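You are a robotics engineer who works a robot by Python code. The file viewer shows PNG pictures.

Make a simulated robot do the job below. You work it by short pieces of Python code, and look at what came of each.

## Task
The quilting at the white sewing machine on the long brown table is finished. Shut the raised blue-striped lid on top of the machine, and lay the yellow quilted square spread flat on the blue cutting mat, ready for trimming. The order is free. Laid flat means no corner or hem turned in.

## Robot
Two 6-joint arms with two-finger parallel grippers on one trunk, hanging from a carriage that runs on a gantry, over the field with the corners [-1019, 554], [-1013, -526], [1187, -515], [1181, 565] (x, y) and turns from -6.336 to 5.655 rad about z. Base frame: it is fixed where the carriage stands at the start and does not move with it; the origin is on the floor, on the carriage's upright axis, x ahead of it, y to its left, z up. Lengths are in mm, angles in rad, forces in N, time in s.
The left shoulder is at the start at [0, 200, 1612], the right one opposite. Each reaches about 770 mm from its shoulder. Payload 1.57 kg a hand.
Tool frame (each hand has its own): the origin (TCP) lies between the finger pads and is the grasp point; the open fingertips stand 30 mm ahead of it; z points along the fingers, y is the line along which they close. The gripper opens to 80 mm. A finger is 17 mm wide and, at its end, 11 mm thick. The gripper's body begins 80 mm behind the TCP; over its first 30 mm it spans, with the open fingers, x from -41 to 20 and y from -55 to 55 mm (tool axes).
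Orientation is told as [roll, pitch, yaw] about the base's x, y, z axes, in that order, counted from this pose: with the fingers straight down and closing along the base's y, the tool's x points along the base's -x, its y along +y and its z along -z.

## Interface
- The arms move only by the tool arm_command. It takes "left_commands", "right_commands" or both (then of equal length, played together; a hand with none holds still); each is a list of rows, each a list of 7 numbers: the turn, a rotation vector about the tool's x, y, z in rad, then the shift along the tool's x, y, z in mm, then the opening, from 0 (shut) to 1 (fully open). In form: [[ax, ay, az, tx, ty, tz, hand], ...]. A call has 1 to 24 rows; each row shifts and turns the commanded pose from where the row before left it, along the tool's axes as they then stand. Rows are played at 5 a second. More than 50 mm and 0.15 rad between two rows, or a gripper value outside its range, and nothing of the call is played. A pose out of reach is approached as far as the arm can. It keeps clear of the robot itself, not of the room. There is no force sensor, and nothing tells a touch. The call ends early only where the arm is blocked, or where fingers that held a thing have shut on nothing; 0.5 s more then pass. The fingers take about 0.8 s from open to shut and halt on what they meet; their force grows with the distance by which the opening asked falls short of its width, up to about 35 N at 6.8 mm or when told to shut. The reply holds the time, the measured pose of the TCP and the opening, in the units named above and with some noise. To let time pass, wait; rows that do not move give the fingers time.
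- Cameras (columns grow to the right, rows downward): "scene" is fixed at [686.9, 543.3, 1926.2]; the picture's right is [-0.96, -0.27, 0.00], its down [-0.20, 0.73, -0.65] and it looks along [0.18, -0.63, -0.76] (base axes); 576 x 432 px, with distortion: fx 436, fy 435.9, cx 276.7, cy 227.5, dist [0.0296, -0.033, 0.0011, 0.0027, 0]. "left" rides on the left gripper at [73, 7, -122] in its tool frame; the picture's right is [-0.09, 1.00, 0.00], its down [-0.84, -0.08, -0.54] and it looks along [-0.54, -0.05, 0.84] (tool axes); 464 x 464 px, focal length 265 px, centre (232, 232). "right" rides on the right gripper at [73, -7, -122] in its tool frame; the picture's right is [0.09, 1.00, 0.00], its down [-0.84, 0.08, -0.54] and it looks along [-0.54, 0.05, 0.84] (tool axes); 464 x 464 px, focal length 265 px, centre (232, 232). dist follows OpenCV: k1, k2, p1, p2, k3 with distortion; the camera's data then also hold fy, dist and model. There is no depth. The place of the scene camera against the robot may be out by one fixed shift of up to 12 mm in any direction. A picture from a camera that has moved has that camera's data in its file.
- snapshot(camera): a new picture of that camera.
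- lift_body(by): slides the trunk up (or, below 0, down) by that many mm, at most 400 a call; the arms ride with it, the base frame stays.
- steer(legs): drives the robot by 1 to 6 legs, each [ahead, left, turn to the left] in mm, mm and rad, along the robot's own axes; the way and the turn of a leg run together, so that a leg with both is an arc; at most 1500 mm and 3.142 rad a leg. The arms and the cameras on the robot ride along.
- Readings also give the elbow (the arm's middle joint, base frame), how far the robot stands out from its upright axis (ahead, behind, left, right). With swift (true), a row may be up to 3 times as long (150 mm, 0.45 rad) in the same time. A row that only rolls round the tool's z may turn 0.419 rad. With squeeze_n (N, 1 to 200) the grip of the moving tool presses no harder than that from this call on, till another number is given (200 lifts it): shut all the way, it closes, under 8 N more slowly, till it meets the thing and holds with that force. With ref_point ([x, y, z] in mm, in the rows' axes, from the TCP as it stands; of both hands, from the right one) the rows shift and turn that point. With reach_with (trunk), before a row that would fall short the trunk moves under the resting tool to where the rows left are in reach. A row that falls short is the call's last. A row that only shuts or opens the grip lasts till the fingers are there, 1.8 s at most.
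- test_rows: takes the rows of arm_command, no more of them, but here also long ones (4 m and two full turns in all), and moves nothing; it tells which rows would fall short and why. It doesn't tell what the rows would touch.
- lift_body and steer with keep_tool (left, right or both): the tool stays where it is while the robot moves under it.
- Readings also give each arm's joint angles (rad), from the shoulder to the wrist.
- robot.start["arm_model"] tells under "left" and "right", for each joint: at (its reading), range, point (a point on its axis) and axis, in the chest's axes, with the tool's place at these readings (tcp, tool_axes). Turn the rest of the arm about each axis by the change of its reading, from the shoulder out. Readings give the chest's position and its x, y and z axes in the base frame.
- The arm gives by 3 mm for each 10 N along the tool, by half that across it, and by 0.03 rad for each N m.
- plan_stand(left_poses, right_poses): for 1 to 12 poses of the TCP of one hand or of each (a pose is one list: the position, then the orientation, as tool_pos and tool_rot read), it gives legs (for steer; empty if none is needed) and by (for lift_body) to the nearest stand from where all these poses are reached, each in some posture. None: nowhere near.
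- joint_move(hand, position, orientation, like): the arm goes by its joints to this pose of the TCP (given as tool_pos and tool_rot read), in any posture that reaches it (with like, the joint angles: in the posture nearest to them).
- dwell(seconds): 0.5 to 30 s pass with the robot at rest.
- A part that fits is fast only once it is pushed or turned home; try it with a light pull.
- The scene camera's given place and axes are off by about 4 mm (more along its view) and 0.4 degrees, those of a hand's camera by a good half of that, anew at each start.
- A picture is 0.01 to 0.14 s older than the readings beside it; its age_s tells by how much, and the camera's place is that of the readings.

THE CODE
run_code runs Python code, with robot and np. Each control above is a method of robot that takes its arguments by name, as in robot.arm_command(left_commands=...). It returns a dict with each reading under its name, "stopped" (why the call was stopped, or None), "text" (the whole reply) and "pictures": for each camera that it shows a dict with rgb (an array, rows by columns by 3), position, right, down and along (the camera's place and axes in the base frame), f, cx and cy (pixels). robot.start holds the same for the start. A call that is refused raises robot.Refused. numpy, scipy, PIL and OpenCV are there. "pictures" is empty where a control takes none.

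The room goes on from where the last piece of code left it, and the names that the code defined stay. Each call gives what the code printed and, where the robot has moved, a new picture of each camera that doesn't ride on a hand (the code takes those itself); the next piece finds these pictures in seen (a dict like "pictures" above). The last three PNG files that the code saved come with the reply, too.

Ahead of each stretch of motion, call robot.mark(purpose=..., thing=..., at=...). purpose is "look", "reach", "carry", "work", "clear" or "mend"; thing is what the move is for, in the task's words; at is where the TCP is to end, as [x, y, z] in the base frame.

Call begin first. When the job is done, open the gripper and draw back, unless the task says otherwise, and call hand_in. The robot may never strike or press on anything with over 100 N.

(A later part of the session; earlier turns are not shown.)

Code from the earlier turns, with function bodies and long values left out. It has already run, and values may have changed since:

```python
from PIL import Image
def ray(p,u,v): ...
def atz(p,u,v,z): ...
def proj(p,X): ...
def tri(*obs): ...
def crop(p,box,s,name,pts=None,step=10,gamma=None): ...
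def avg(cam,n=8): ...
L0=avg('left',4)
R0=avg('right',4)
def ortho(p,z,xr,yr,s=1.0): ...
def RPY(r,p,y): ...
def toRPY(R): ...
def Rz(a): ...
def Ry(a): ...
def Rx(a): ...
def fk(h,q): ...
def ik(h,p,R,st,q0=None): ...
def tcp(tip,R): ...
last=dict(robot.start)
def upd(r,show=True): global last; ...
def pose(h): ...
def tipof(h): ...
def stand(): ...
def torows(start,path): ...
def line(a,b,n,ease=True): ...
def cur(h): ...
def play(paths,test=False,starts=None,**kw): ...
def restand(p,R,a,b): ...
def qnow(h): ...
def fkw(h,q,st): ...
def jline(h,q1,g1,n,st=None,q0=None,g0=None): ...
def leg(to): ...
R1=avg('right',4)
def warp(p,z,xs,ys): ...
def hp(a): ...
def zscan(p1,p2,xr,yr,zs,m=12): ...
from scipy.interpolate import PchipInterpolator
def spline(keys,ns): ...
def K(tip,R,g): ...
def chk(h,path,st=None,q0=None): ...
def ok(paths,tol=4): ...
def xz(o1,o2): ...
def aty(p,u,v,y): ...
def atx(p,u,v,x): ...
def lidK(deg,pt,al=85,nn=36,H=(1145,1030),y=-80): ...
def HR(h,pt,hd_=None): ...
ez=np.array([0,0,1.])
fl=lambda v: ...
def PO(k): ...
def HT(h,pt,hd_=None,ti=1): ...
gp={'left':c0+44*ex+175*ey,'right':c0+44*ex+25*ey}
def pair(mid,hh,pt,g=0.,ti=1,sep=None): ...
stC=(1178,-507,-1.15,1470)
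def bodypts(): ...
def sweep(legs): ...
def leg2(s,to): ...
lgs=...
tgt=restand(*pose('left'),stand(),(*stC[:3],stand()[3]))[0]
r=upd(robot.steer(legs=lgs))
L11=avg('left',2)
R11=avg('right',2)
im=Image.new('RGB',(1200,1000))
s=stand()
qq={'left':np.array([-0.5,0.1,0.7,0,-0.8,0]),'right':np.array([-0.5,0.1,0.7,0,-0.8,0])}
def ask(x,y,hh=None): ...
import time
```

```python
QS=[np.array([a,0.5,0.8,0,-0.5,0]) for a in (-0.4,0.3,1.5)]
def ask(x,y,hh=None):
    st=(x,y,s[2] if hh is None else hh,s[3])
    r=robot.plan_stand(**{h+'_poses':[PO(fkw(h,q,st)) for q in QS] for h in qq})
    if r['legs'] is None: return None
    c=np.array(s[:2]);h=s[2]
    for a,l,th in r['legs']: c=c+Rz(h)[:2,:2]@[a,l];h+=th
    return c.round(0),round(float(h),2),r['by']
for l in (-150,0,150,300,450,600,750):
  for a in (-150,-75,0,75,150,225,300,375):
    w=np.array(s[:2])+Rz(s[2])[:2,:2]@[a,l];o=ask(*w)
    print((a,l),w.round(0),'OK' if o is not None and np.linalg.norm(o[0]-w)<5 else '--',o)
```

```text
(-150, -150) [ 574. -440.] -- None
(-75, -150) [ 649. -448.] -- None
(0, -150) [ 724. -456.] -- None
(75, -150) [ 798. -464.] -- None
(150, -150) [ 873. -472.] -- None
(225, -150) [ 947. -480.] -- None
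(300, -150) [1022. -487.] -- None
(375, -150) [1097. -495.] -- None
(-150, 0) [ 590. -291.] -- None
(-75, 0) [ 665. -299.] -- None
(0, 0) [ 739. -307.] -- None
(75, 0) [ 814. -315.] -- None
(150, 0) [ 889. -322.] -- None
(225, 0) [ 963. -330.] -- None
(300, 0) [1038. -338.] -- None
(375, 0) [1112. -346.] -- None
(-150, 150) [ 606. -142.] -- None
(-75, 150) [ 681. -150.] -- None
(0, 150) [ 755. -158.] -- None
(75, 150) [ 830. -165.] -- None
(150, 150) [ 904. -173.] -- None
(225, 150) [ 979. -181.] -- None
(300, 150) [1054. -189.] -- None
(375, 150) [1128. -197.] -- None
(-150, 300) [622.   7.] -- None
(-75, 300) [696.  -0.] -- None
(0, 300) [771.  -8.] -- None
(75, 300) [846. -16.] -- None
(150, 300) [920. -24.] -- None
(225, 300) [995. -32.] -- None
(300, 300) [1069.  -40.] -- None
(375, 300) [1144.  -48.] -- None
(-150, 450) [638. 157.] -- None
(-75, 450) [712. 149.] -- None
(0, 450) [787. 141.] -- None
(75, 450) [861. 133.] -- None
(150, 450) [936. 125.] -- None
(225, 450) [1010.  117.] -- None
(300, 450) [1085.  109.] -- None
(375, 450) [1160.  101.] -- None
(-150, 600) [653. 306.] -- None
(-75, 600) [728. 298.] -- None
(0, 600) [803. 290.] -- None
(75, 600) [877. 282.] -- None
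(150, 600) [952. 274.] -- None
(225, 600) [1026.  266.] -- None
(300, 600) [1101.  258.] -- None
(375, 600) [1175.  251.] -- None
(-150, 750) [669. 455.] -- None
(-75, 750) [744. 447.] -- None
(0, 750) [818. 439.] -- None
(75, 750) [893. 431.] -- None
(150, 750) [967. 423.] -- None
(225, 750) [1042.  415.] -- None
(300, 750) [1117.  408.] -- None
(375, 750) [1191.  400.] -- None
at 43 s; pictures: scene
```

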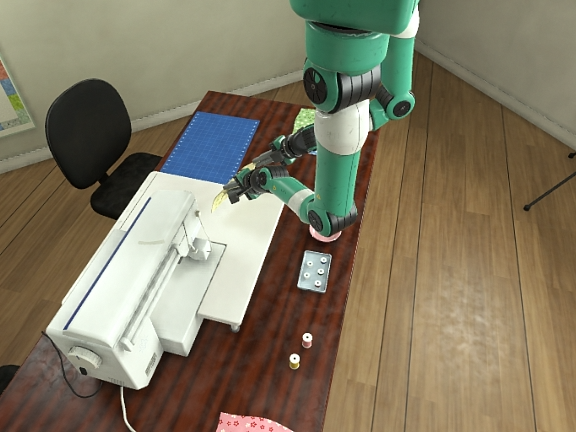

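```python
def ask(x,y,QS,hh=None,z=None):
    st=(x,y,s[2] if hh is None else hh,z or s[3])
    r=robot.plan_stand(**{h+'_poses':[PO(fkw(h,q,st)) for q in QS] for h in qq})
    if r['legs'] is None: return None
    c=np.array(s[:2]);h=s[2]
    for a,l,th in r['legs']: c=c+Rz(h)[:2,:2]@[a,l];h+=th
    return c.round(0),round(float(h),2),r['by']
for nm,QS in [('now',[qnow('left')]),('wide',[np.array([a,0.3,1.2,0,-0.3,0]) for a in (-0.2,0.3,1.0)]),('wide2',[np.array([a,0.5,0.9,0,-0.3,0]) for a in (-0.1,1.0)])]:
  for a in (-600,-450,-300,-225,-150,-75,0,75,150,225,300,375):
    w=np.array(s[:2])+Rz(s[2])[:2,:2]@[a,0];o=ask(*w,QS)
    print(nm,a,w.round(0),'OK' if o is not None and np.linalg.norm(o[0]-w)<5 else '--',o)
```

```text
now -600 [ 143. -244.] -- (array([ 441., -275.]), -0.11, 0.0)
now -450 [ 292. -259.] -- (array([ 590., -291.]), -0.11, 0.0)
now -300 [ 441. -275.] -- (array([ 739., -307.]), -0.11, 0.0)
now -225 [ 516. -283.] -- (array([ 739., -307.]), -0.11, 0.0)
now -150 [ 590. -291.] -- (array([ 739., -307.]), -0.11, 0.0)
now -75 [ 665. -299.] -- (array([ 739., -307.]), -0.11, 0.0)
now 0 [ 739. -307.] OK (array([ 739., -307.]), -0.11, 0.0)
now 75 [ 814. -315.] -- (array([ 739., -307.]), -0.11, -100.0)
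now 150 [ 889. -322.] -- (array([ 739., -307.]), -0.11, -100.0)
now 225 [ 963. -330.] -- (array([1112., -346.]), -0.11, 0.0)
now 300 [1038. -338.] -- (array([1112., -346.]), -0.11, 0.0)
now 375 [1112. -346.] OK (array([1112., -346.]), -0.11, 0.0)
wide -600 [ 143. -244.] -- (array([ 292., -259.]), -0.11, -100.0)
wide -450 [ 292. -259.] -- (array([ 441., -275.]), -0.11, -100.0)
wide -300 [ 441. -275.] -- (array([ 590., -291.]), -0.11, -100.0)
wide -225 [ 516. -283.] -- (array([ 665., -299.]), -0.11, -100.0)
wide -150 [ 590. -291.] -- (array([ 739., -307.]), -0.11, -100.0)
wide -75 [ 665. -299.] -- (array([ 739., -307.]), -0.11, -100.0)
wide 0 [ 739. -307.] OK (array([ 739., -307.]), -0.11, -100.0)
wide 75 [ 814. -315.] -- (array([ 732., -381.]), -0.11, -200.0)
wide 150 [ 889. -322.] -- (array([1112., -346.]), -0.11, 0.0)
wide 225 [ 963. -330.] -- (array([1112., -346.]), -0.11, -100.0)
wide 300 [1038. -338.] -- (array([1112., -346.]), -0.11, -100.0)
wide 375 [1112. -346.] OK (array([1112., -346.]), -0.11, -100.0)
wide2 -600 [ 143. -244.] -- (array([ 292., -259.]), -0.11, -100.0)
wide2 -450 [ 292. -259.] -- (array([ 441., -275.]), -0.11, -100.0)
wide2 -300 [ 441. -275.] -- (array([ 590., -291.]), -0.11, -100.0)
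wide2 -225 [ 516. -283.] -- (array([ 665., -299.]), -0.11, -100.0)
wide2 -150 [ 590. -291.] -- (array([ 739., -307.]), -0.11, -100.0)
wide2 -75 [ 665. -299.] -- (array([ 739., -307.]), -0.11, -100.0)
wide2 0 [ 739. -307.] OK (array([ 739., -307.]), -0.11, -100.0)
wide2 75 [ 814. -315.] -- (array([1112., -346.]), -0.11, 0.0)
wide2 150 [ 889. -322.] -- (array([1112., -346.]), -0.11, 0.0)
wide2 225 [ 963. -330.] -- (array([1112., -346.]), -0.11, -100.0)
wide2 300 [1038. -338.] -- (array([1112., -346.]), -0.11, -100.0)
wide2 375 [1112. -346.] -- (array([1186., -354.]), -0.11, -100.0)
at 43 s; pictures: scene
```

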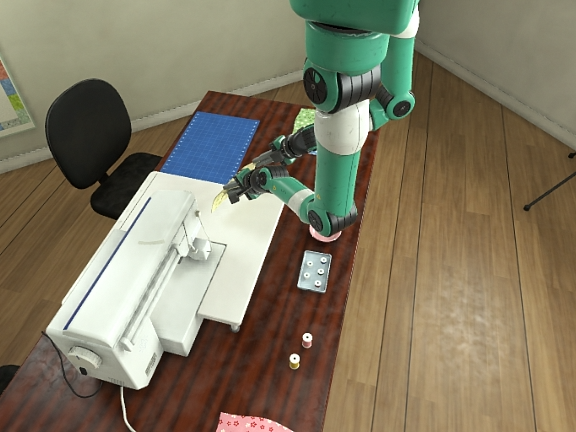

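```python
QS=[np.array([a,0.5,0.9,0,-0.3,0]) for a in (-0.1,1.0)]
free=[]
for l in (-300,-150,150,300,450,600,750,900,1000):
  row=[]
  for a in (-225,-150,-75,0,75,150):
    w=np.array(s[:2])+Rz(s[2])[:2,:2]@[a,l];o=ask(*w,QS);row.append(None if o is None else (int(o[0][0]),int(o[0][1]),o[1],o[2]))
  free+= [x for x in row if x];print(l,row)
```

```text
-300 [(591, -514, -0.11, -100.0), (674, -514, -0.11, -100.0), (732, -514, -0.11, -100.0), (765, -513, 0.16, -100.0), None, None]
-150 [(649, -448, -0.11, -100.0), (724, -456, -0.11, -100.0), (724, -456, -0.11, -100.0), (724, -456, -0.11, -100.0), (1097, -495, -0.11, 0.0), (1097, -495, -0.11, 0.0)]
150 [(681, -150, -0.11, -100.0), (681, -150, -0.11, -100.0), (681, -150, -0.11, -100.0), (1054, -189, -0.11, 0.0), (1054, -189, -0.11, 0.0), (1054, -189, -0.11, -100.0)]
300 [(622, 7, -0.11, -100.0), (688, -75, -0.11, -100.0), None, (1069, -40, -0.11, 0.0), (1069, -40, -0.11, 0.0), (1069, -40, -0.11, -100.0)]
450 [(638, 157, -0.11, -100.0), (638, 157, -0.11, -100.0), (1010, 117, -0.11, 0.0), (1010, 117, -0.11, 0.0), (1010, 117, -0.11, -100.0), (1010, 117, -0.11, -100.0)]
600 [(728, 298, -0.11, -100.0), (803, 290, -0.11, -100.0), (803, 290, -0.11, -100.0), (877, 282, -0.11, -100.0), (952, 274, -0.11, -100.0), (1026, 266, -0.11, -100.0)]
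750 [(744, 447, -0.11, -100.0), (818, 439, -0.11, -100.0), (818, 439, -0.11, -100.0), (893, 431, -0.11, -100.0), (967, 423, -0.11, -100.0), (1042, 415, -0.11, -100.0)]
900 [(760, 560, -0.11, -100.0), (834, 561, -0.11, -100.0), (917, 561, -0.11, -100.0), (934, 561, -0.11, -100.0), (992, 561, -0.11, -100.0), (1058, 562, -0.11, -100.0)]
1000 [None, None, None, None, (1008, 562, -0.11, -100.0), (1083, 562, -0.11, -100.0)]
at 43 s; pictures: scene
```

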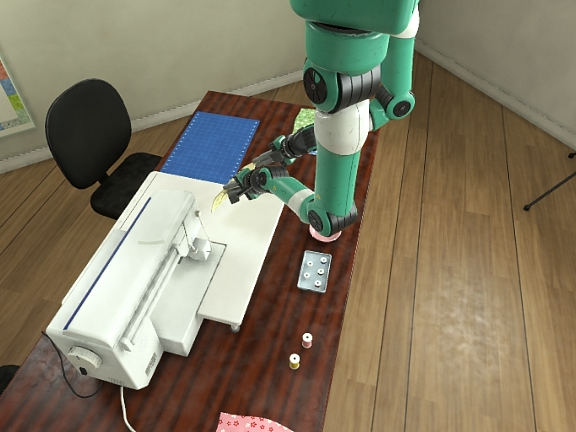

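```python
def intool(h,p,u,v,x):
    P_,R=pose(h);o,d=ray(p,u,v);o=R.T@(o-P_);d=R.T@d;return o+d*(x-o[0])/d[0]
print('flap end L',intool('left',L11,205,151,24),'R',intool('right',R11,257,151,22))
print('apex L',intool('left',L11,232,171,28),'R',intool('right',R11,234,192,25))
print('bottom L',intool('left',L11,177,113.5,16),'R',intool('right',R11,305,111,14))
for hs in (-0.15,-0.22,-0.3):
  for mid in [(1275,-715,760),(1290,-740,760)]:
    for pt in (0.5,0.6,0.7):
        k=pair(mid,0.0,pt);best=[]
        for z in range(1230,1380,15):
            o=[ik(h,*k[h][:2],(755,-510,hs,z),np.array([-0.3,0.7,0.9,0,-0.8,-1.2])) for h in k]
            if max(e for q,e in o)<0.5: best.append((z,[round(float(q[2]),2) for q,e in o],[round(float(q[4]),2) for q,e in o]))
        print(hs,mid,pt,best)
```

```text
flap end L [ 24.   -15.47  54.57] R [22.   15.22 59.1 ]
apex L [28.    2.72  0.95] R [ 25.    -1.24 -17.54]
bottom L [ 16.   -77.98 293.87] R [ 14.   118.48 347.75]
-0.15 (1275, -715, 760) 0.5 []
-0.15 (1275, -715, 760) 0.6 []
-0.15 (1275, -715, 760) 0.7 [(1245, [0.62, 1.1], [-0.8, -0.93]), (1260, [0.37, 1.01], [-0.66, -0.86])]
-0.15 (1290, -740, 760) 0.5 []
-0.15 (1290, -740, 760) 0.6 []
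-0.15 (1290, -740, 760) 0.7 []
-0.22 (1275, -715, 760) 0.5 [(1260, [0.29, 0.63], [-0.77, -0.93])]
-0.22 (1275, -715, 760) 0.6 [(1260, [0.57, 0.8], [-0.83, -0.89])]
-0.22 (1275, -715, 760) 0.7 [(1230, [0.89, 1.07], [-0.96, -0.95]), (1245, [0.79, 0.99], [-0.88, -0.89]), (1260, [0.65, 0.89], [-0.79, -0.81]), (1275, [0.42, 0.77], [-0.67, -0.73])]
-0.22 (1290, -740, 760) 0.5 []
-0.22 (1290, -740, 760) 0.6 []
-0.22 (1290, -740, 760) 0.7 [(1230, [0.47, 0.88], [-0.78, -0.89])]
-0.3 (1275, -715, 760) 0.5 []
-0.3 (1275, -715, 760) 0.6 [(1260, [0.78, 0.57], [-0.93, -0.78])]
-0.3 (1275, -715, 760) 0.7 [(1245, [0.93, 0.84], [-0.95, -0.82]), (1260, [0.83, 0.71], [-0.88, -0.73]), (1275, [0.69, 0.53], [-0.79, -0.62])]
-0.3 (1290, -740, 760) 0.5 []
-0.3 (1290, -740, 760) 0.6 [(1230, [0.65, 0.49], [-0.94, -0.82])]
-0.3 (1290, -740, 760) 0.7 [(1230, [0.73, 0.69], [-0.9, -0.8]), (1245, [0.57, 0.52], [-0.81, -0.7])]
at 43 s; pictures: none, as the robot has not moved
```

```python
stC=(753,-512,-0.27,1235)
q00=np.array([-0.3,0.7,0.9,0,-0.8,-1.2])
for z in (1225,1240):
  for mid,pt in [((1365,-718,850),1.15),((1330,-719,812),0.95),((1292,-720,778),0.72),((1305,-720,760),0.72)]:
    k=pair(mid,0.0,pt);print(z,mid,*[(q.round(2),round(e,1)) for q,e in [ik(h,*k[h][:2],(*stC[:3],z),q00) for h in k]])
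mid=(742,-430,stand()[2]);lgs=[leg2(stand(),mid),leg2(mid,stC)];print(lgs,min(x[0] for x in sweep(lgs)))
tgt=restand(*pose('left'),stand(),(*stC[:3],stand()[3]))[0]
robot.mark(purpose='carry',thing='yellow quilted square',at=fl(tgt))
r=upd(robot.steer(legs=lgs));print(r['text'].split('chest axes')[1])
print(tipof('left'),tipof('right'),stand())
```

```text
1225 (1365, -718, 850) (array([-0.47,  0.66,  0.82, -1.01, -0.69, -0.36]), 0.0) (array([-0.02,  0.68,  0.78,  0.8 , -0.47, -2.42]), 0.0)
1225 (1330, -719, 812) (array([-0.49,  0.62,  0.93, -0.71, -0.84, -0.57]), 0.0) (array([-0.01,  0.62,  0.92,  0.5 , -0.69, -2.13]), 0.0)
1225 (1292, -720, 778) (array([-0.49,  0.64,  0.9 , -0.48, -0.96, -0.69]), 7.6) (array([-0.01,  0.62,  0.96,  0.34, -0.93, -1.98]), 0.0)
1225 (1305, -720, 760) (array([-0.47,  0.7 ,  0.75, -0.5 , -0.87, -0.66]), 0.0) (array([-0.02,  0.72,  0.7 ,  0.38, -0.77, -2.05]), 0.0)
1240 (1365, -718, 850) (array([-0.47,  0.69,  0.71, -1.11, -0.65, -0.23]), 0.0) (array([-0.02,  0.72,  0.65,  0.96, -0.41, -2.6 ]), 0.0)
1240 (1330, -719, 812) (array([-0.49,  0.64,  0.83, -0.76, -0.78, -0.5 ]), 0.0) (array([-0.01,  0.64,  0.82,  0.55, -0.62, -2.19]), 0.0)
1240 (1292, -720, 778) (array([-0.49,  0.63,  0.88, -0.49, -0.94, -0.68]), 0.0) (array([-0.01,  0.64,  0.87,  0.36, -0.86, -2.01]), 0.0)
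1240 (1305, -720, 760) (array([-0.47,  0.73,  0.61, -0.55, -0.78, -0.58]), 0.0) (array([-0.02,  0.77,  0.53,  0.44, -0.66, -2.12]), 0.0)
[[15.556103291759985, -122.34237879972784, 0.0], [26.13708037268262, -78.59599407818116, -0.1646101307540329]] 69
stopped: None t 45.6
left [1073.0, -567.0, 1014.3] [0.852, -0.067, -2.134] gap 7.1 q [-0.613, -0.188, 0.0, 1.583, -0.351, -0.585, -1.018]
right [1002.8, -700.3, 1015.5] [-0.852, -0.073, 1.158] gap 3.8 q [-0.642, -0.349, 0.0, 1.716, -0.759, -0.815, -0.37]
base [755.5, -503.6, -0.265] chest [754.9, -504.6, 1540.5]
: [[0.9652, -0.2616, 0.0], [0.2616, 0.9652, 0.0001], [0.0, -0.0001, 1.0]]
[1091.38 -580.17  994.59] [1024.06 -708.04  995.8 ] (754.9, -504.6, np.float64(-0.26467338005367747), 1540.5)
at 46 s; pictures: scene
```

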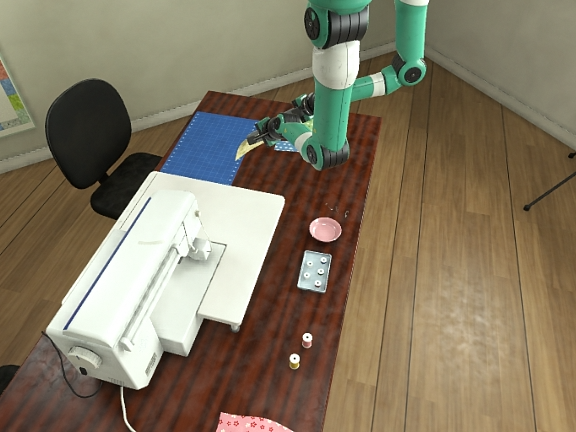

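```python
SEP=144.
s=stand();DZ=302
m0=(tipof('left')+tipof('right'))/2;d=tipof('left')-tipof('right');h0=np.arctan2(d[1],d[0])-np.pi/2;print(m0,h0)
def pairpath(keys,ns,g=0.):
    t=np.r_[0,np.cumsum(ns)];f=PchipInterpolator(t,np.array(keys,float))
    ks=[pair(f(i)[:3],f(i)[3],f(i)[4],float(f(i)[5]) if len(keys[0])>5 else g) for i in range(1,t[-1]+1)]
    return {h:[k[h] for k in ks] for h in gp}
A=np.r_[m0,h0,0.85];B=np.array([1362,-714,862+DZ,0.0,1.14])
paths=pairpath([A,A+(B-A)*0.08,A+(B-A)*0.92,B],[2,11,3])
for h in gp: chk(h,paths[h][::3])
t=play(paths,test=True)
if 'every row' in t['text']:
    robot.mark(purpose='carry',thing='yellow quilted square',at=fl(paths['left'][-1][0]-DZ*ez))
    play(paths)
    if ok(paths,6) and min(last['left_finger_gap'],last['right_finger_gap'])>2:
        r=upd(robot.lift_body(by=-DZ));print(r['text'].split('chest axes')[1])
print(tipof('left'),tipof('right'),stand())
L12=avg('left',1);R12=avg('right',1);S12=avg('scene',2)
crop(L12,(0,0,464,464),2,'l.png',step=20);crop(R12,(0,0,464,464),2,'r.png',step=20);crop(S12,(140,80,280,220),7,'s.png')
```

```text
[1057.72 -644.11  995.19] -0.48464739244898003
left [1101. -582. 1001.] [-0.61 -0.17  1.58 -0.38 -0.6  -0.99] 0.0
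left [1148. -592. 1030.] [-0.57 -0.07  1.57 -0.43 -0.66 -0.95] 0.0
left [1219. -607. 1075.] [-0.53  0.12  1.47 -0.54 -0.72 -0.84] 0.0
left [1291. -624. 1120.] [-0.5   0.35  1.25 -0.71 -0.74 -0.67] 0.0
left [1340. -636. 1150.] [-0.49  0.55  0.99 -0.89 -0.73 -0.49] 0.0
left [1362. -642. 1164.] [-0.49  0.67  0.82 -1.   -0.71 -0.36] 0.0
right [1036. -711. 1001.] [-0.59 -0.33  1.71 -0.72 -0.78 -0.46] 0.0
right [1094. -725. 1030.] [-0.38 -0.22  1.72 -0.49 -0.67 -0.87] 0.0
right [1183. -747. 1075.] [-0.19 -0.    1.62 -0.09 -0.63 -1.4 ] 0.0
right [1273. -767. 1120.] [-0.07  0.28  1.36  0.28 -0.6  -1.83] 0.0
right [1335. -780. 1150.] [-0.02  0.52  1.05  0.57 -0.55 -2.16] 0.0
right [1362. -786. 1164.] [-0.    0.66  0.83  0.76 -0.5  -2.38] 0.0
every row is in reach
stopped: None t 50.9
left [1335.1, -638.9, 1175.9] [1.144, -0.04, -1.664] gap 7.1 q [-0.485, 0.665, 0.0, 0.827, -0.991, -0.705, -0.367]
right [1332.8, -790.1, 1176.3] [-1.141, -0.043, 1.661] gap 3.8 q [-0.002, 0.651, 0.0, 0.853, 0.747, -0.51, -2.365]
base [755.5, -504.0, -0.265] chest [755.0, -505.0, 1540.5]
left err [ 0.22  0.1  -0.57] [ 0. -0. -0.]
right err [-2.08 -1.1  -0.17] [ 0.  0. -0.]
stopped: None t 55.1
left [1334.8, -638.4, 876.7] [1.144, -0.04, -1.664] gap 7.1 q [-0.485, 0.663, 0.0, 0.834, -0.984, -0.709, -0.375]
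right [1333.3, -789.8, 875.6] [-1.141, -0.044, 1.663] gap 3.8 q [-0.003, 0.651, 0.0, 0.857, 0.744, -0.511, -2.361]
base [755.5, -504.0, -0.265] chest [754.0, -505.9, 1237.5]
: [[0.9651, -0.2619, 0.0], [0.2619, 0.9651, 0.0], [0.0, 0.0, 1.0]]
[1361.94 -641.44  864.29] [1360.41 -786.74  863.11] (754.0, -505.9, np.float64(-0.26498909134218473), 1237.5)
at 56 s; pictures: scene, l.png, r.png, s.png
```

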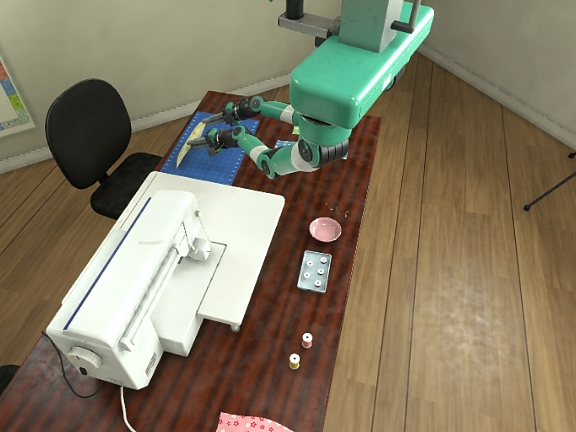

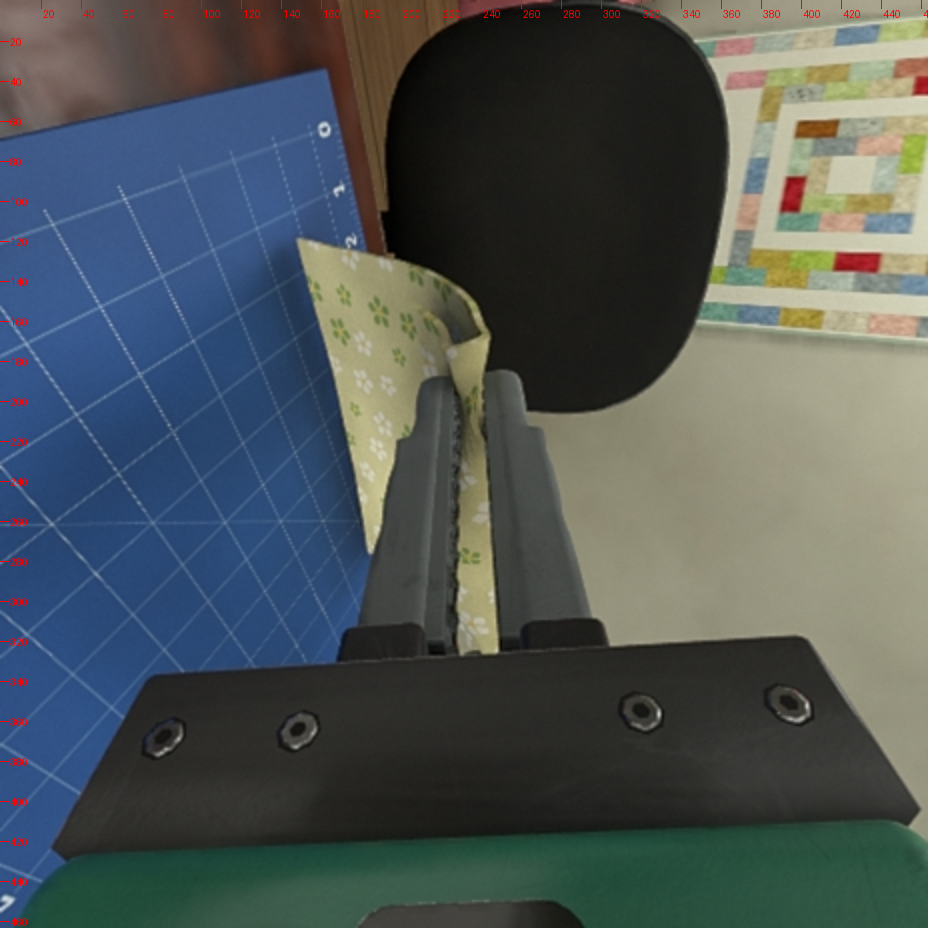

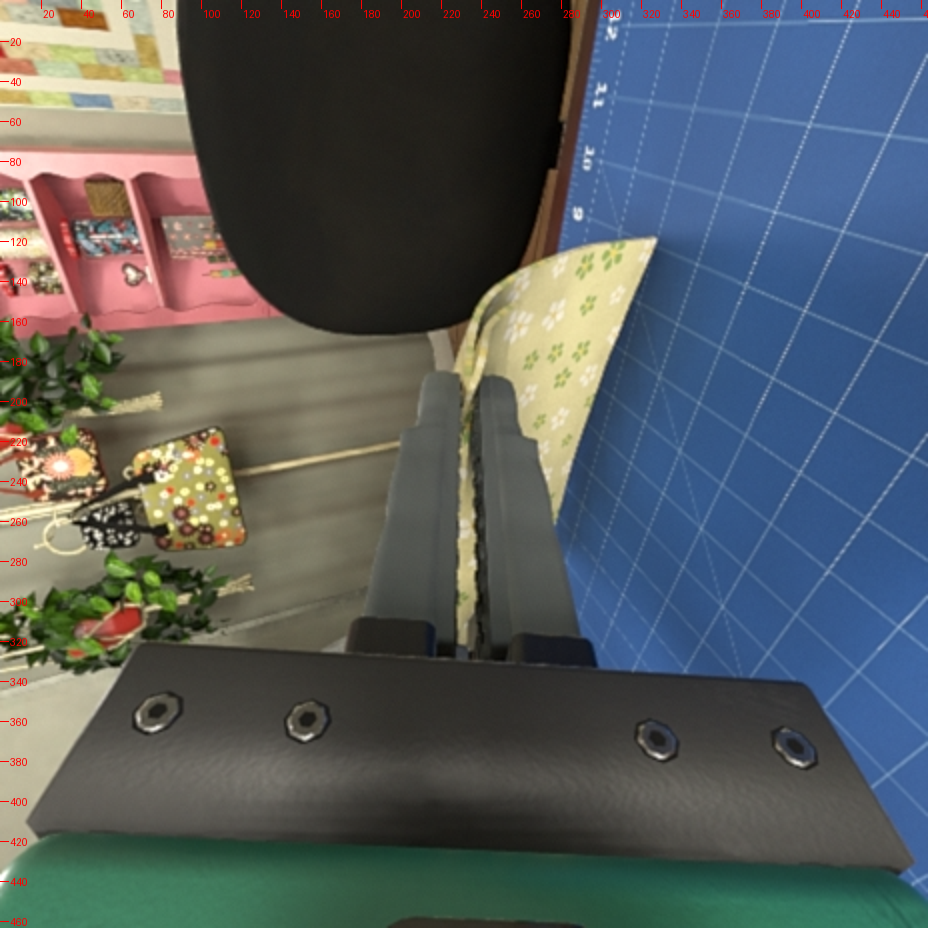

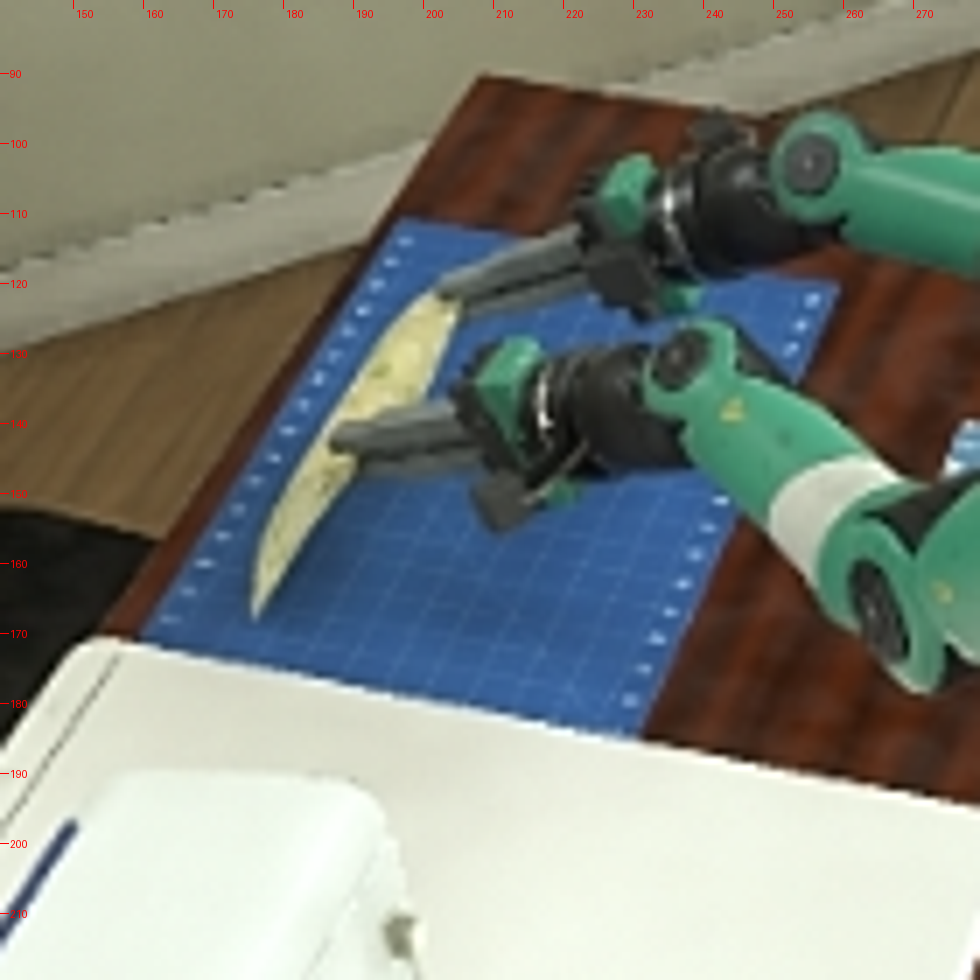

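```python
print('bottom L',tri((L12,148,118),(S12,176,168)),'bottom R',tri((L12,184,276),(R12,328,118)))
print('mat corner',tri((L12,163,34),(R1,140.5,312),(R11,182,94)),atz(L12,163,34,746))
print('mat near corner',atz(R11,291,58,746))
print('flap',tri((L12,209,153),(S12,184,149.5)),aty(L12,209,153,-615),aty(R12,253,153,-812))
print('apex',aty(L12,231,171,-615))
im=Image.new('RGB',(1400,800))
im.paste(ortho(L12,746,(1150,1550),(-880,-530),2),(0,0));im.paste(ortho(R12,746,(1150,1550),(-880,-530),2),(700,0));im.save('o1.png')
crop(L12,(170,120,280,230),9,'l.png');crop(R12,(190,120,300,230),9,'r.png')
```

```text
bottom L (array([1430. , -617.9,  754. ]), [2.2, 2.2]) bottom R (array([1417.5, -816.3,  748.5]), [0.3, 0.3])
mat corner (array([1502.1, -560.9,  733.7]), [0.6, 1.0, 1.2]) [1485.65 -560.12  746.  ]
mat near corner [1182.64 -568.32  746.  ]
flap (array([1384.9, -628.5,  843. ]), [7.2, 7.2]) [1363.44 -615.    849.52] [1370.37 -812.    846.55]
apex [1344.9  -615.    871.94]
at 56 s; pictures: o1.png, l.png, r.png
```

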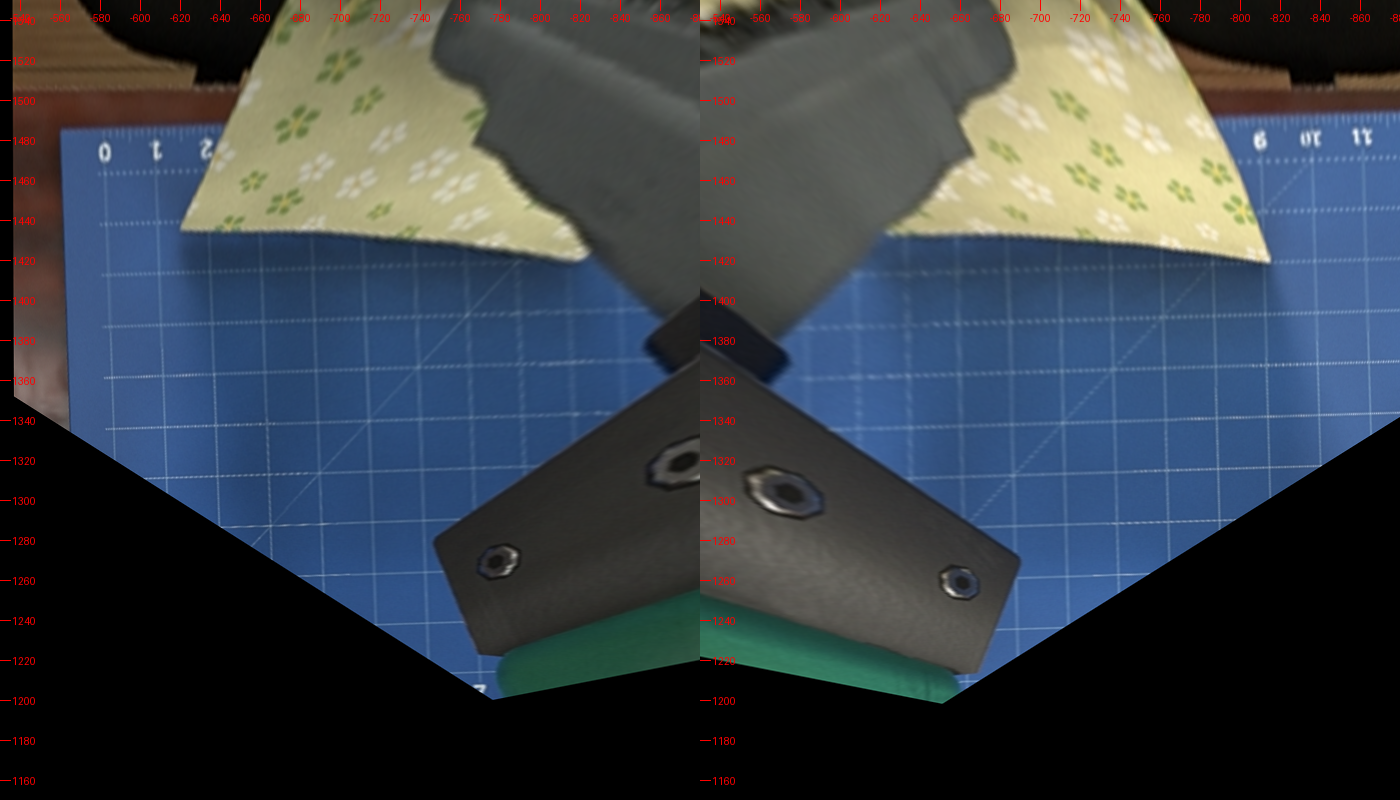

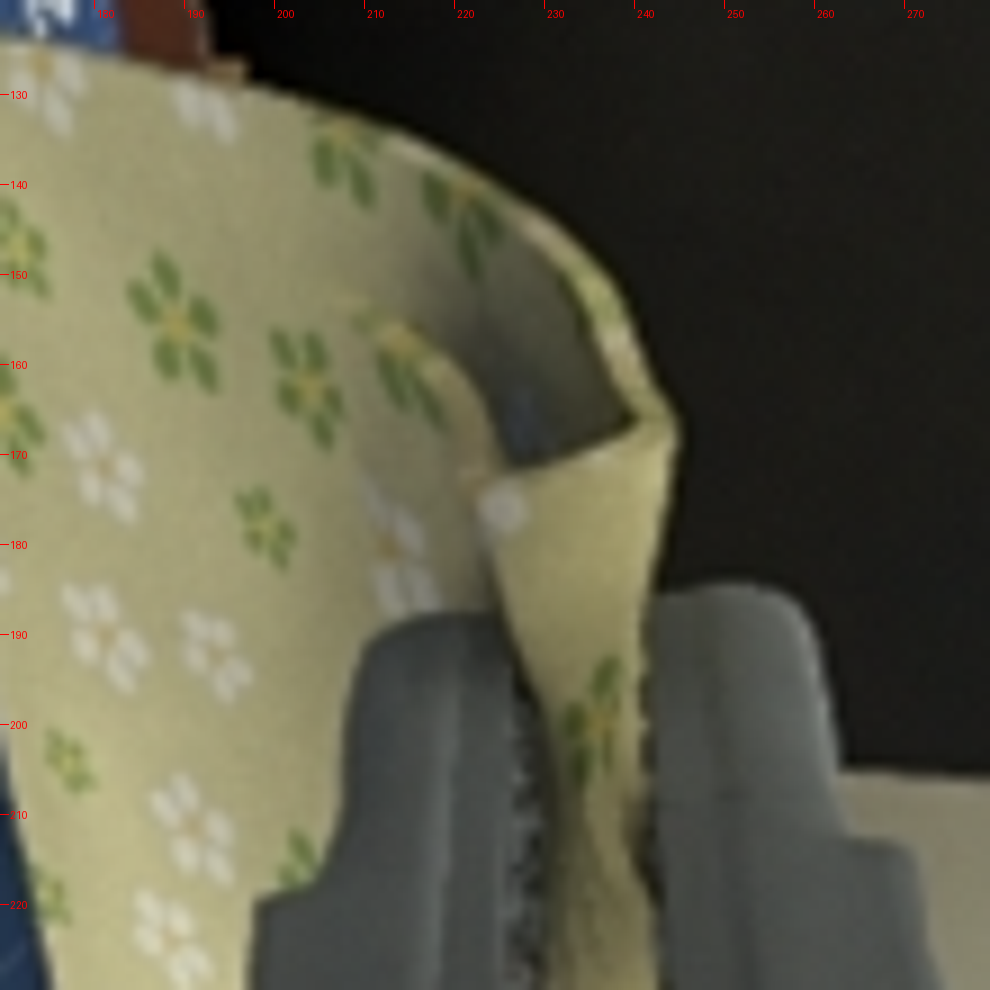

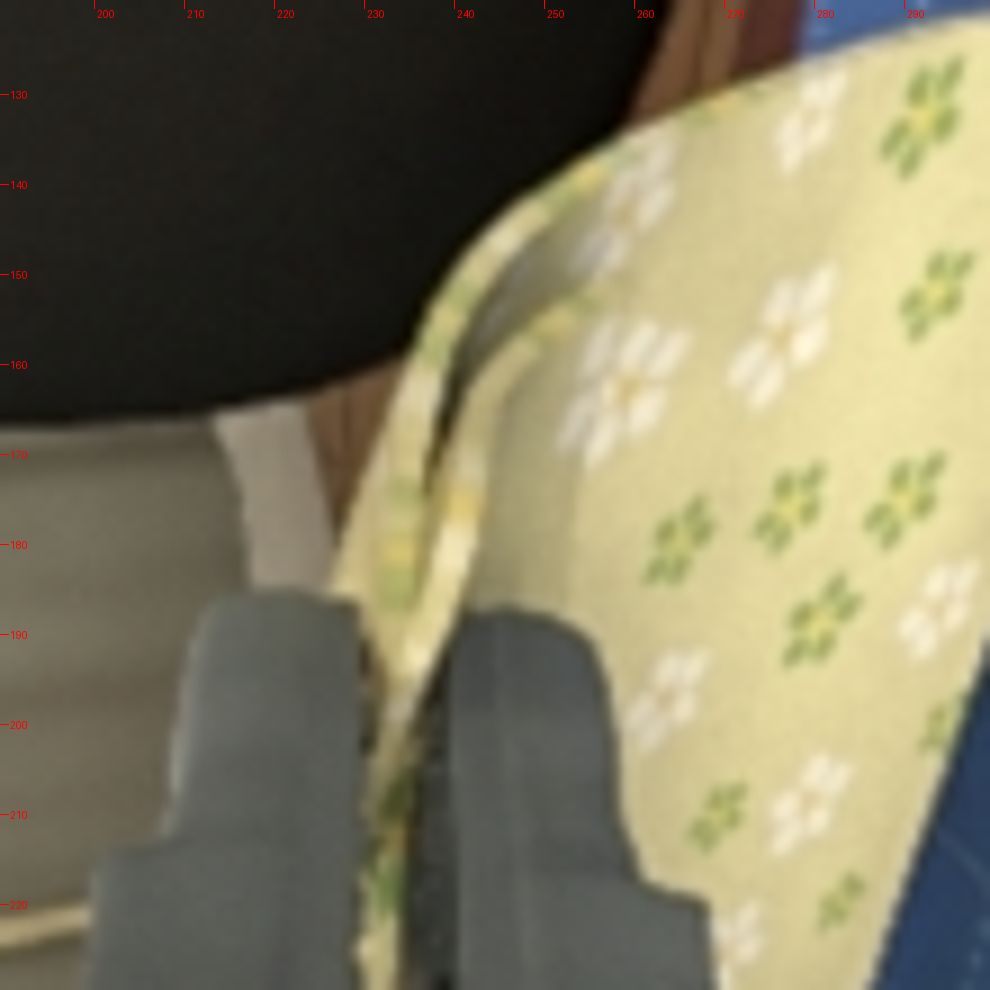

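```python
m0=(tipof('left')+tipof('right'))/2
paths=pairpath([np.r_[m0,0,1.14],(1345,-714,853,0,1.08),(1323,-714,832,0.005,0.98),(1303,-714,803,0.01,0.85),(1293,-714,776,0.015,0.72)],[3,3,3,4])
for h in gp: chk(h,paths[h][::3])
t=play(paths,test=True)
if 'every row' in t['text']:
    robot.mark(purpose='carry',thing='yellow quilted square',at=fl(paths['left'][-1][0]))
    play(paths)
print(tipof('left'),tipof('right'))
L13=avg('left',2);R13=avg('right',2);S13=avg('scene',3)
crop(L13,(0,0,464,464),2,'l.png',step=20);crop(R13,(0,0,464,464),2,'r.png',step=20);crop(S13,(140,80,280,220),7,'s.png')
```

```text
left [1356. -642.  861.] [-0.49  0.64  0.88 -0.94 -0.74 -0.41] 0.0
left [1338. -642.  847.] [-0.51  0.61  0.96 -0.82 -0.81 -0.51] 0.0
left [1315. -642.  823.] [-0.52  0.58  1.   -0.7  -0.89 -0.58] 0.0
left [1299. -642.  795.] [-0.52  0.6   0.95 -0.58 -0.94 -0.62] 0.0
left [1292. -642.  776.] [-0.5   0.64  0.86 -0.5  -0.95 -0.65] 0.0
right [1356. -786.  861.] [-0.01  0.64  0.89  0.69 -0.54 -2.31] 0.0
right [1338. -786.  847.] [ 0.    0.59  0.99  0.57 -0.64 -2.19] 0.0
right [1316. -786.  823.] [ 0.01  0.56  1.04  0.48 -0.76 -2.1 ] 0.0
right [1300. -786.  795.] [ 0.01  0.58  0.99  0.41 -0.84 -2.06] 0.0
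right [1294. -786.  776.] [-0.    0.64  0.86  0.37 -0.86 -2.04] 0.0
every row is in reach
stopped: None t 58.7
left [1273.4, -639.6, 796.8] [0.719, -0.078, -1.621] gap 7.0 q [-0.501, 0.656, 0.0, 0.827, -0.506, -0.932, -0.635]
right [1275.2, -790.9, 797.9] [-0.722, -0.077, 1.646] gap 3.8 q [0.002, 0.646, 0.0, 0.855, 0.375, -0.857, -2.039]
base [755.5, -504.0, -0.265] chest [753.9, -505.9, 1237.6]
left err [ 1.21 -0.29 -1.64] [-0.  0.  0.]
right err [ 0.76 -1.62 -0.54] [ 0.    0.   -0.01]
[1293.05 -642.35  774.29] [1294.84 -787.68  775.45]
at 59 s; pictures: scene, l.png, r.png, s.png
```

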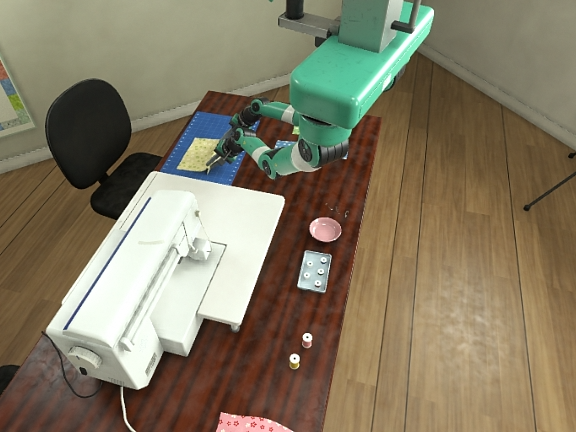

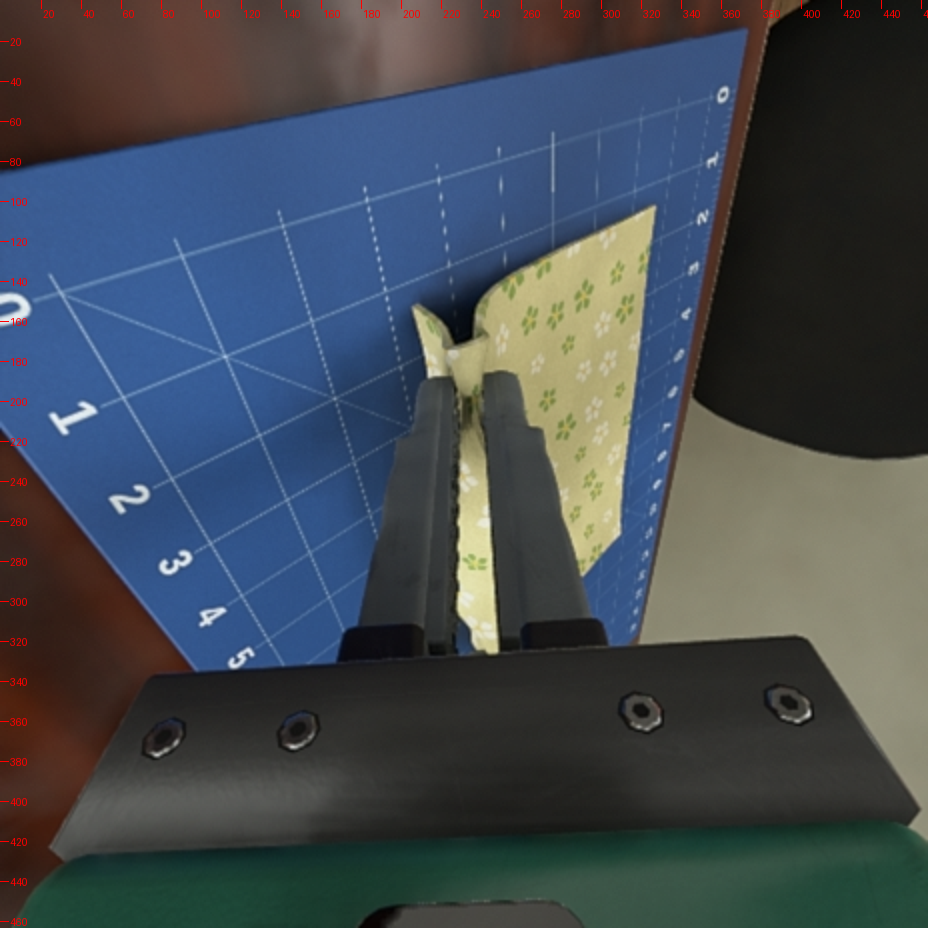

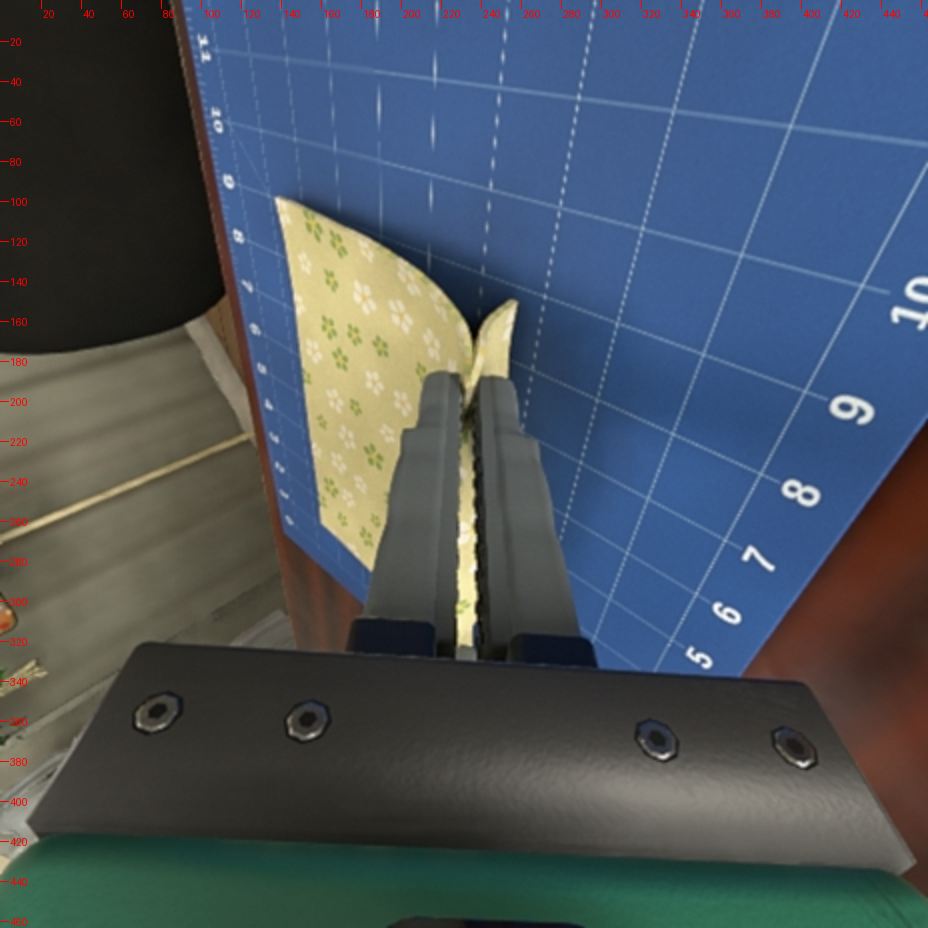

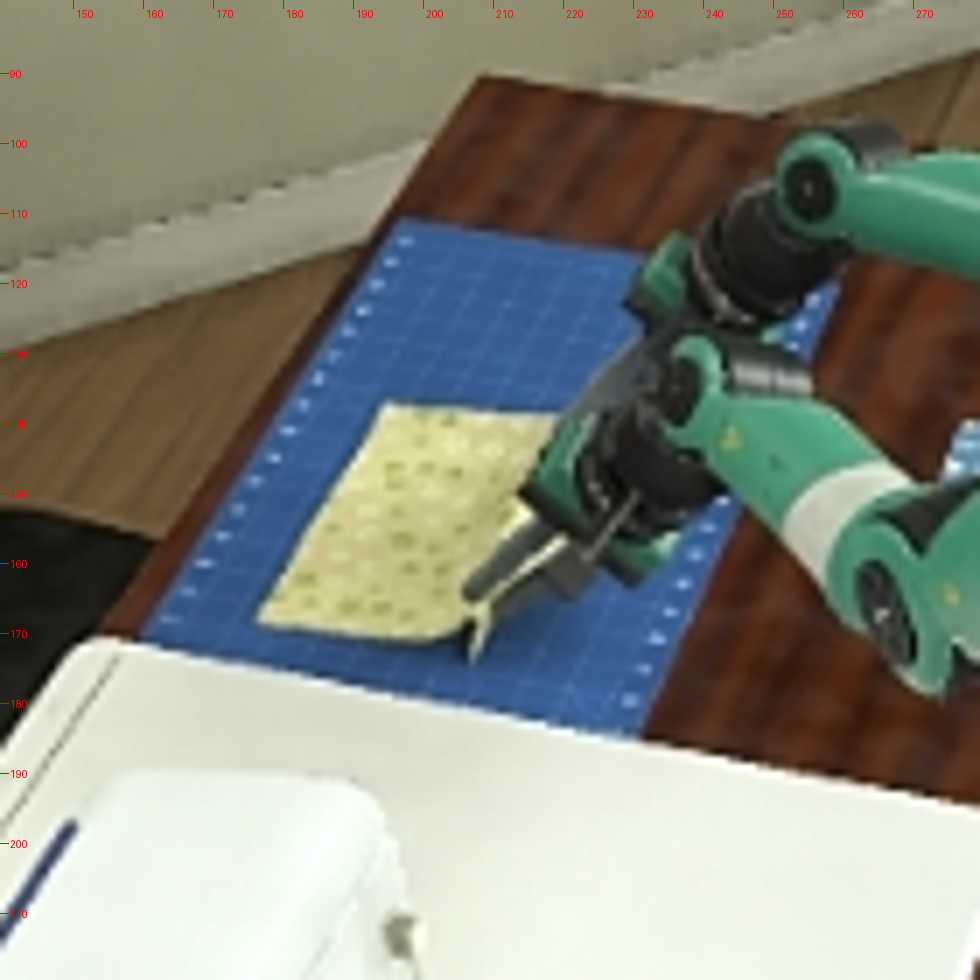

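```python
print('flap',tri((L13,206,152),(S13,207,174)),aty(L13,206,152,-617),aty(R13,258,149,-814))
m0=(tipof('left')+tipof('right'))/2
paths=pairpath([np.r_[m0,0.015,0.72],(1295,-714,767,0.015,0.70),(1304,-714,764,0.015,0.70),(1314,-714,763,0.015,0.70)],[2,2,2])
for h in gp: chk(h,paths[h][1::2])
t=play(paths,test=True)
if 'every row' in t['text']:
    robot.mark(purpose='carry',thing='yellow quilted square',at=fl(paths['left'][-1][0]))
    play(paths)
print(tipof('left'),tipof('right'))
L14=avg('left',2);R14=avg('right',2);S14=avg('scene',3)
crop(L14,(100,50,400,350),3,'l.png',step=20);crop(R14,(100,50,400,350),3,'r.png',step=20);crop(S14,(140,80,280,220),7,'s.png')
```

```text
flap (array([1296.5, -620.8,  750.5]), [4.2, 4.2]) [1288.95 -617.    754.28] [1298.23 -814.    750.94]
left [1294. -642.  767.] [-0.49  0.68  0.77 -0.5  -0.91 -0.63] 0.0
left [1303. -642.  764.] [-0.48  0.73  0.65 -0.52 -0.84 -0.61] 0.0
left [1313. -642.  763.] [-0.46  0.81  0.49 -0.55 -0.76 -0.57] 0.0
right [1296. -786.  767.] [-0.    0.69  0.76  0.38 -0.82 -2.05] 0.0
right [1305. -786.  764.] [-0.01  0.76  0.6   0.41 -0.74 -2.1 ] 0.0
right [1315. -786.  763.] [-0.01  0.92  0.25  0.51 -0.57 -2.22] 0.7
every row is in reach
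stopped: None t 60.5
left [1291.7, -639.8, 785.8] [0.706, -0.072, -1.619] gap 7.0 q [-0.468, 0.799, 0.0, 0.501, -0.557, -0.768, -0.557]
right [1292.5, -787.9, 786.3] [-0.706, -0.072, 1.659] gap 3.8 q [-0.012, 0.85, 0.0, 0.401, 0.464, -0.641, -2.171]
base [755.5, -504.0, -0.265] chest [753.8, -505.9, 1237.6]
left err [-1.95 -0.5  -0.03] [ 0. -0.  0.]
right err [-3.4   1.38  0.47] [-0.   -0.    0.01]
[1311.06 -642.38  763.03] [1311.74 -784.55  763.53]
at 61 s; pictures: scene, l.png, r.png, s.png
```

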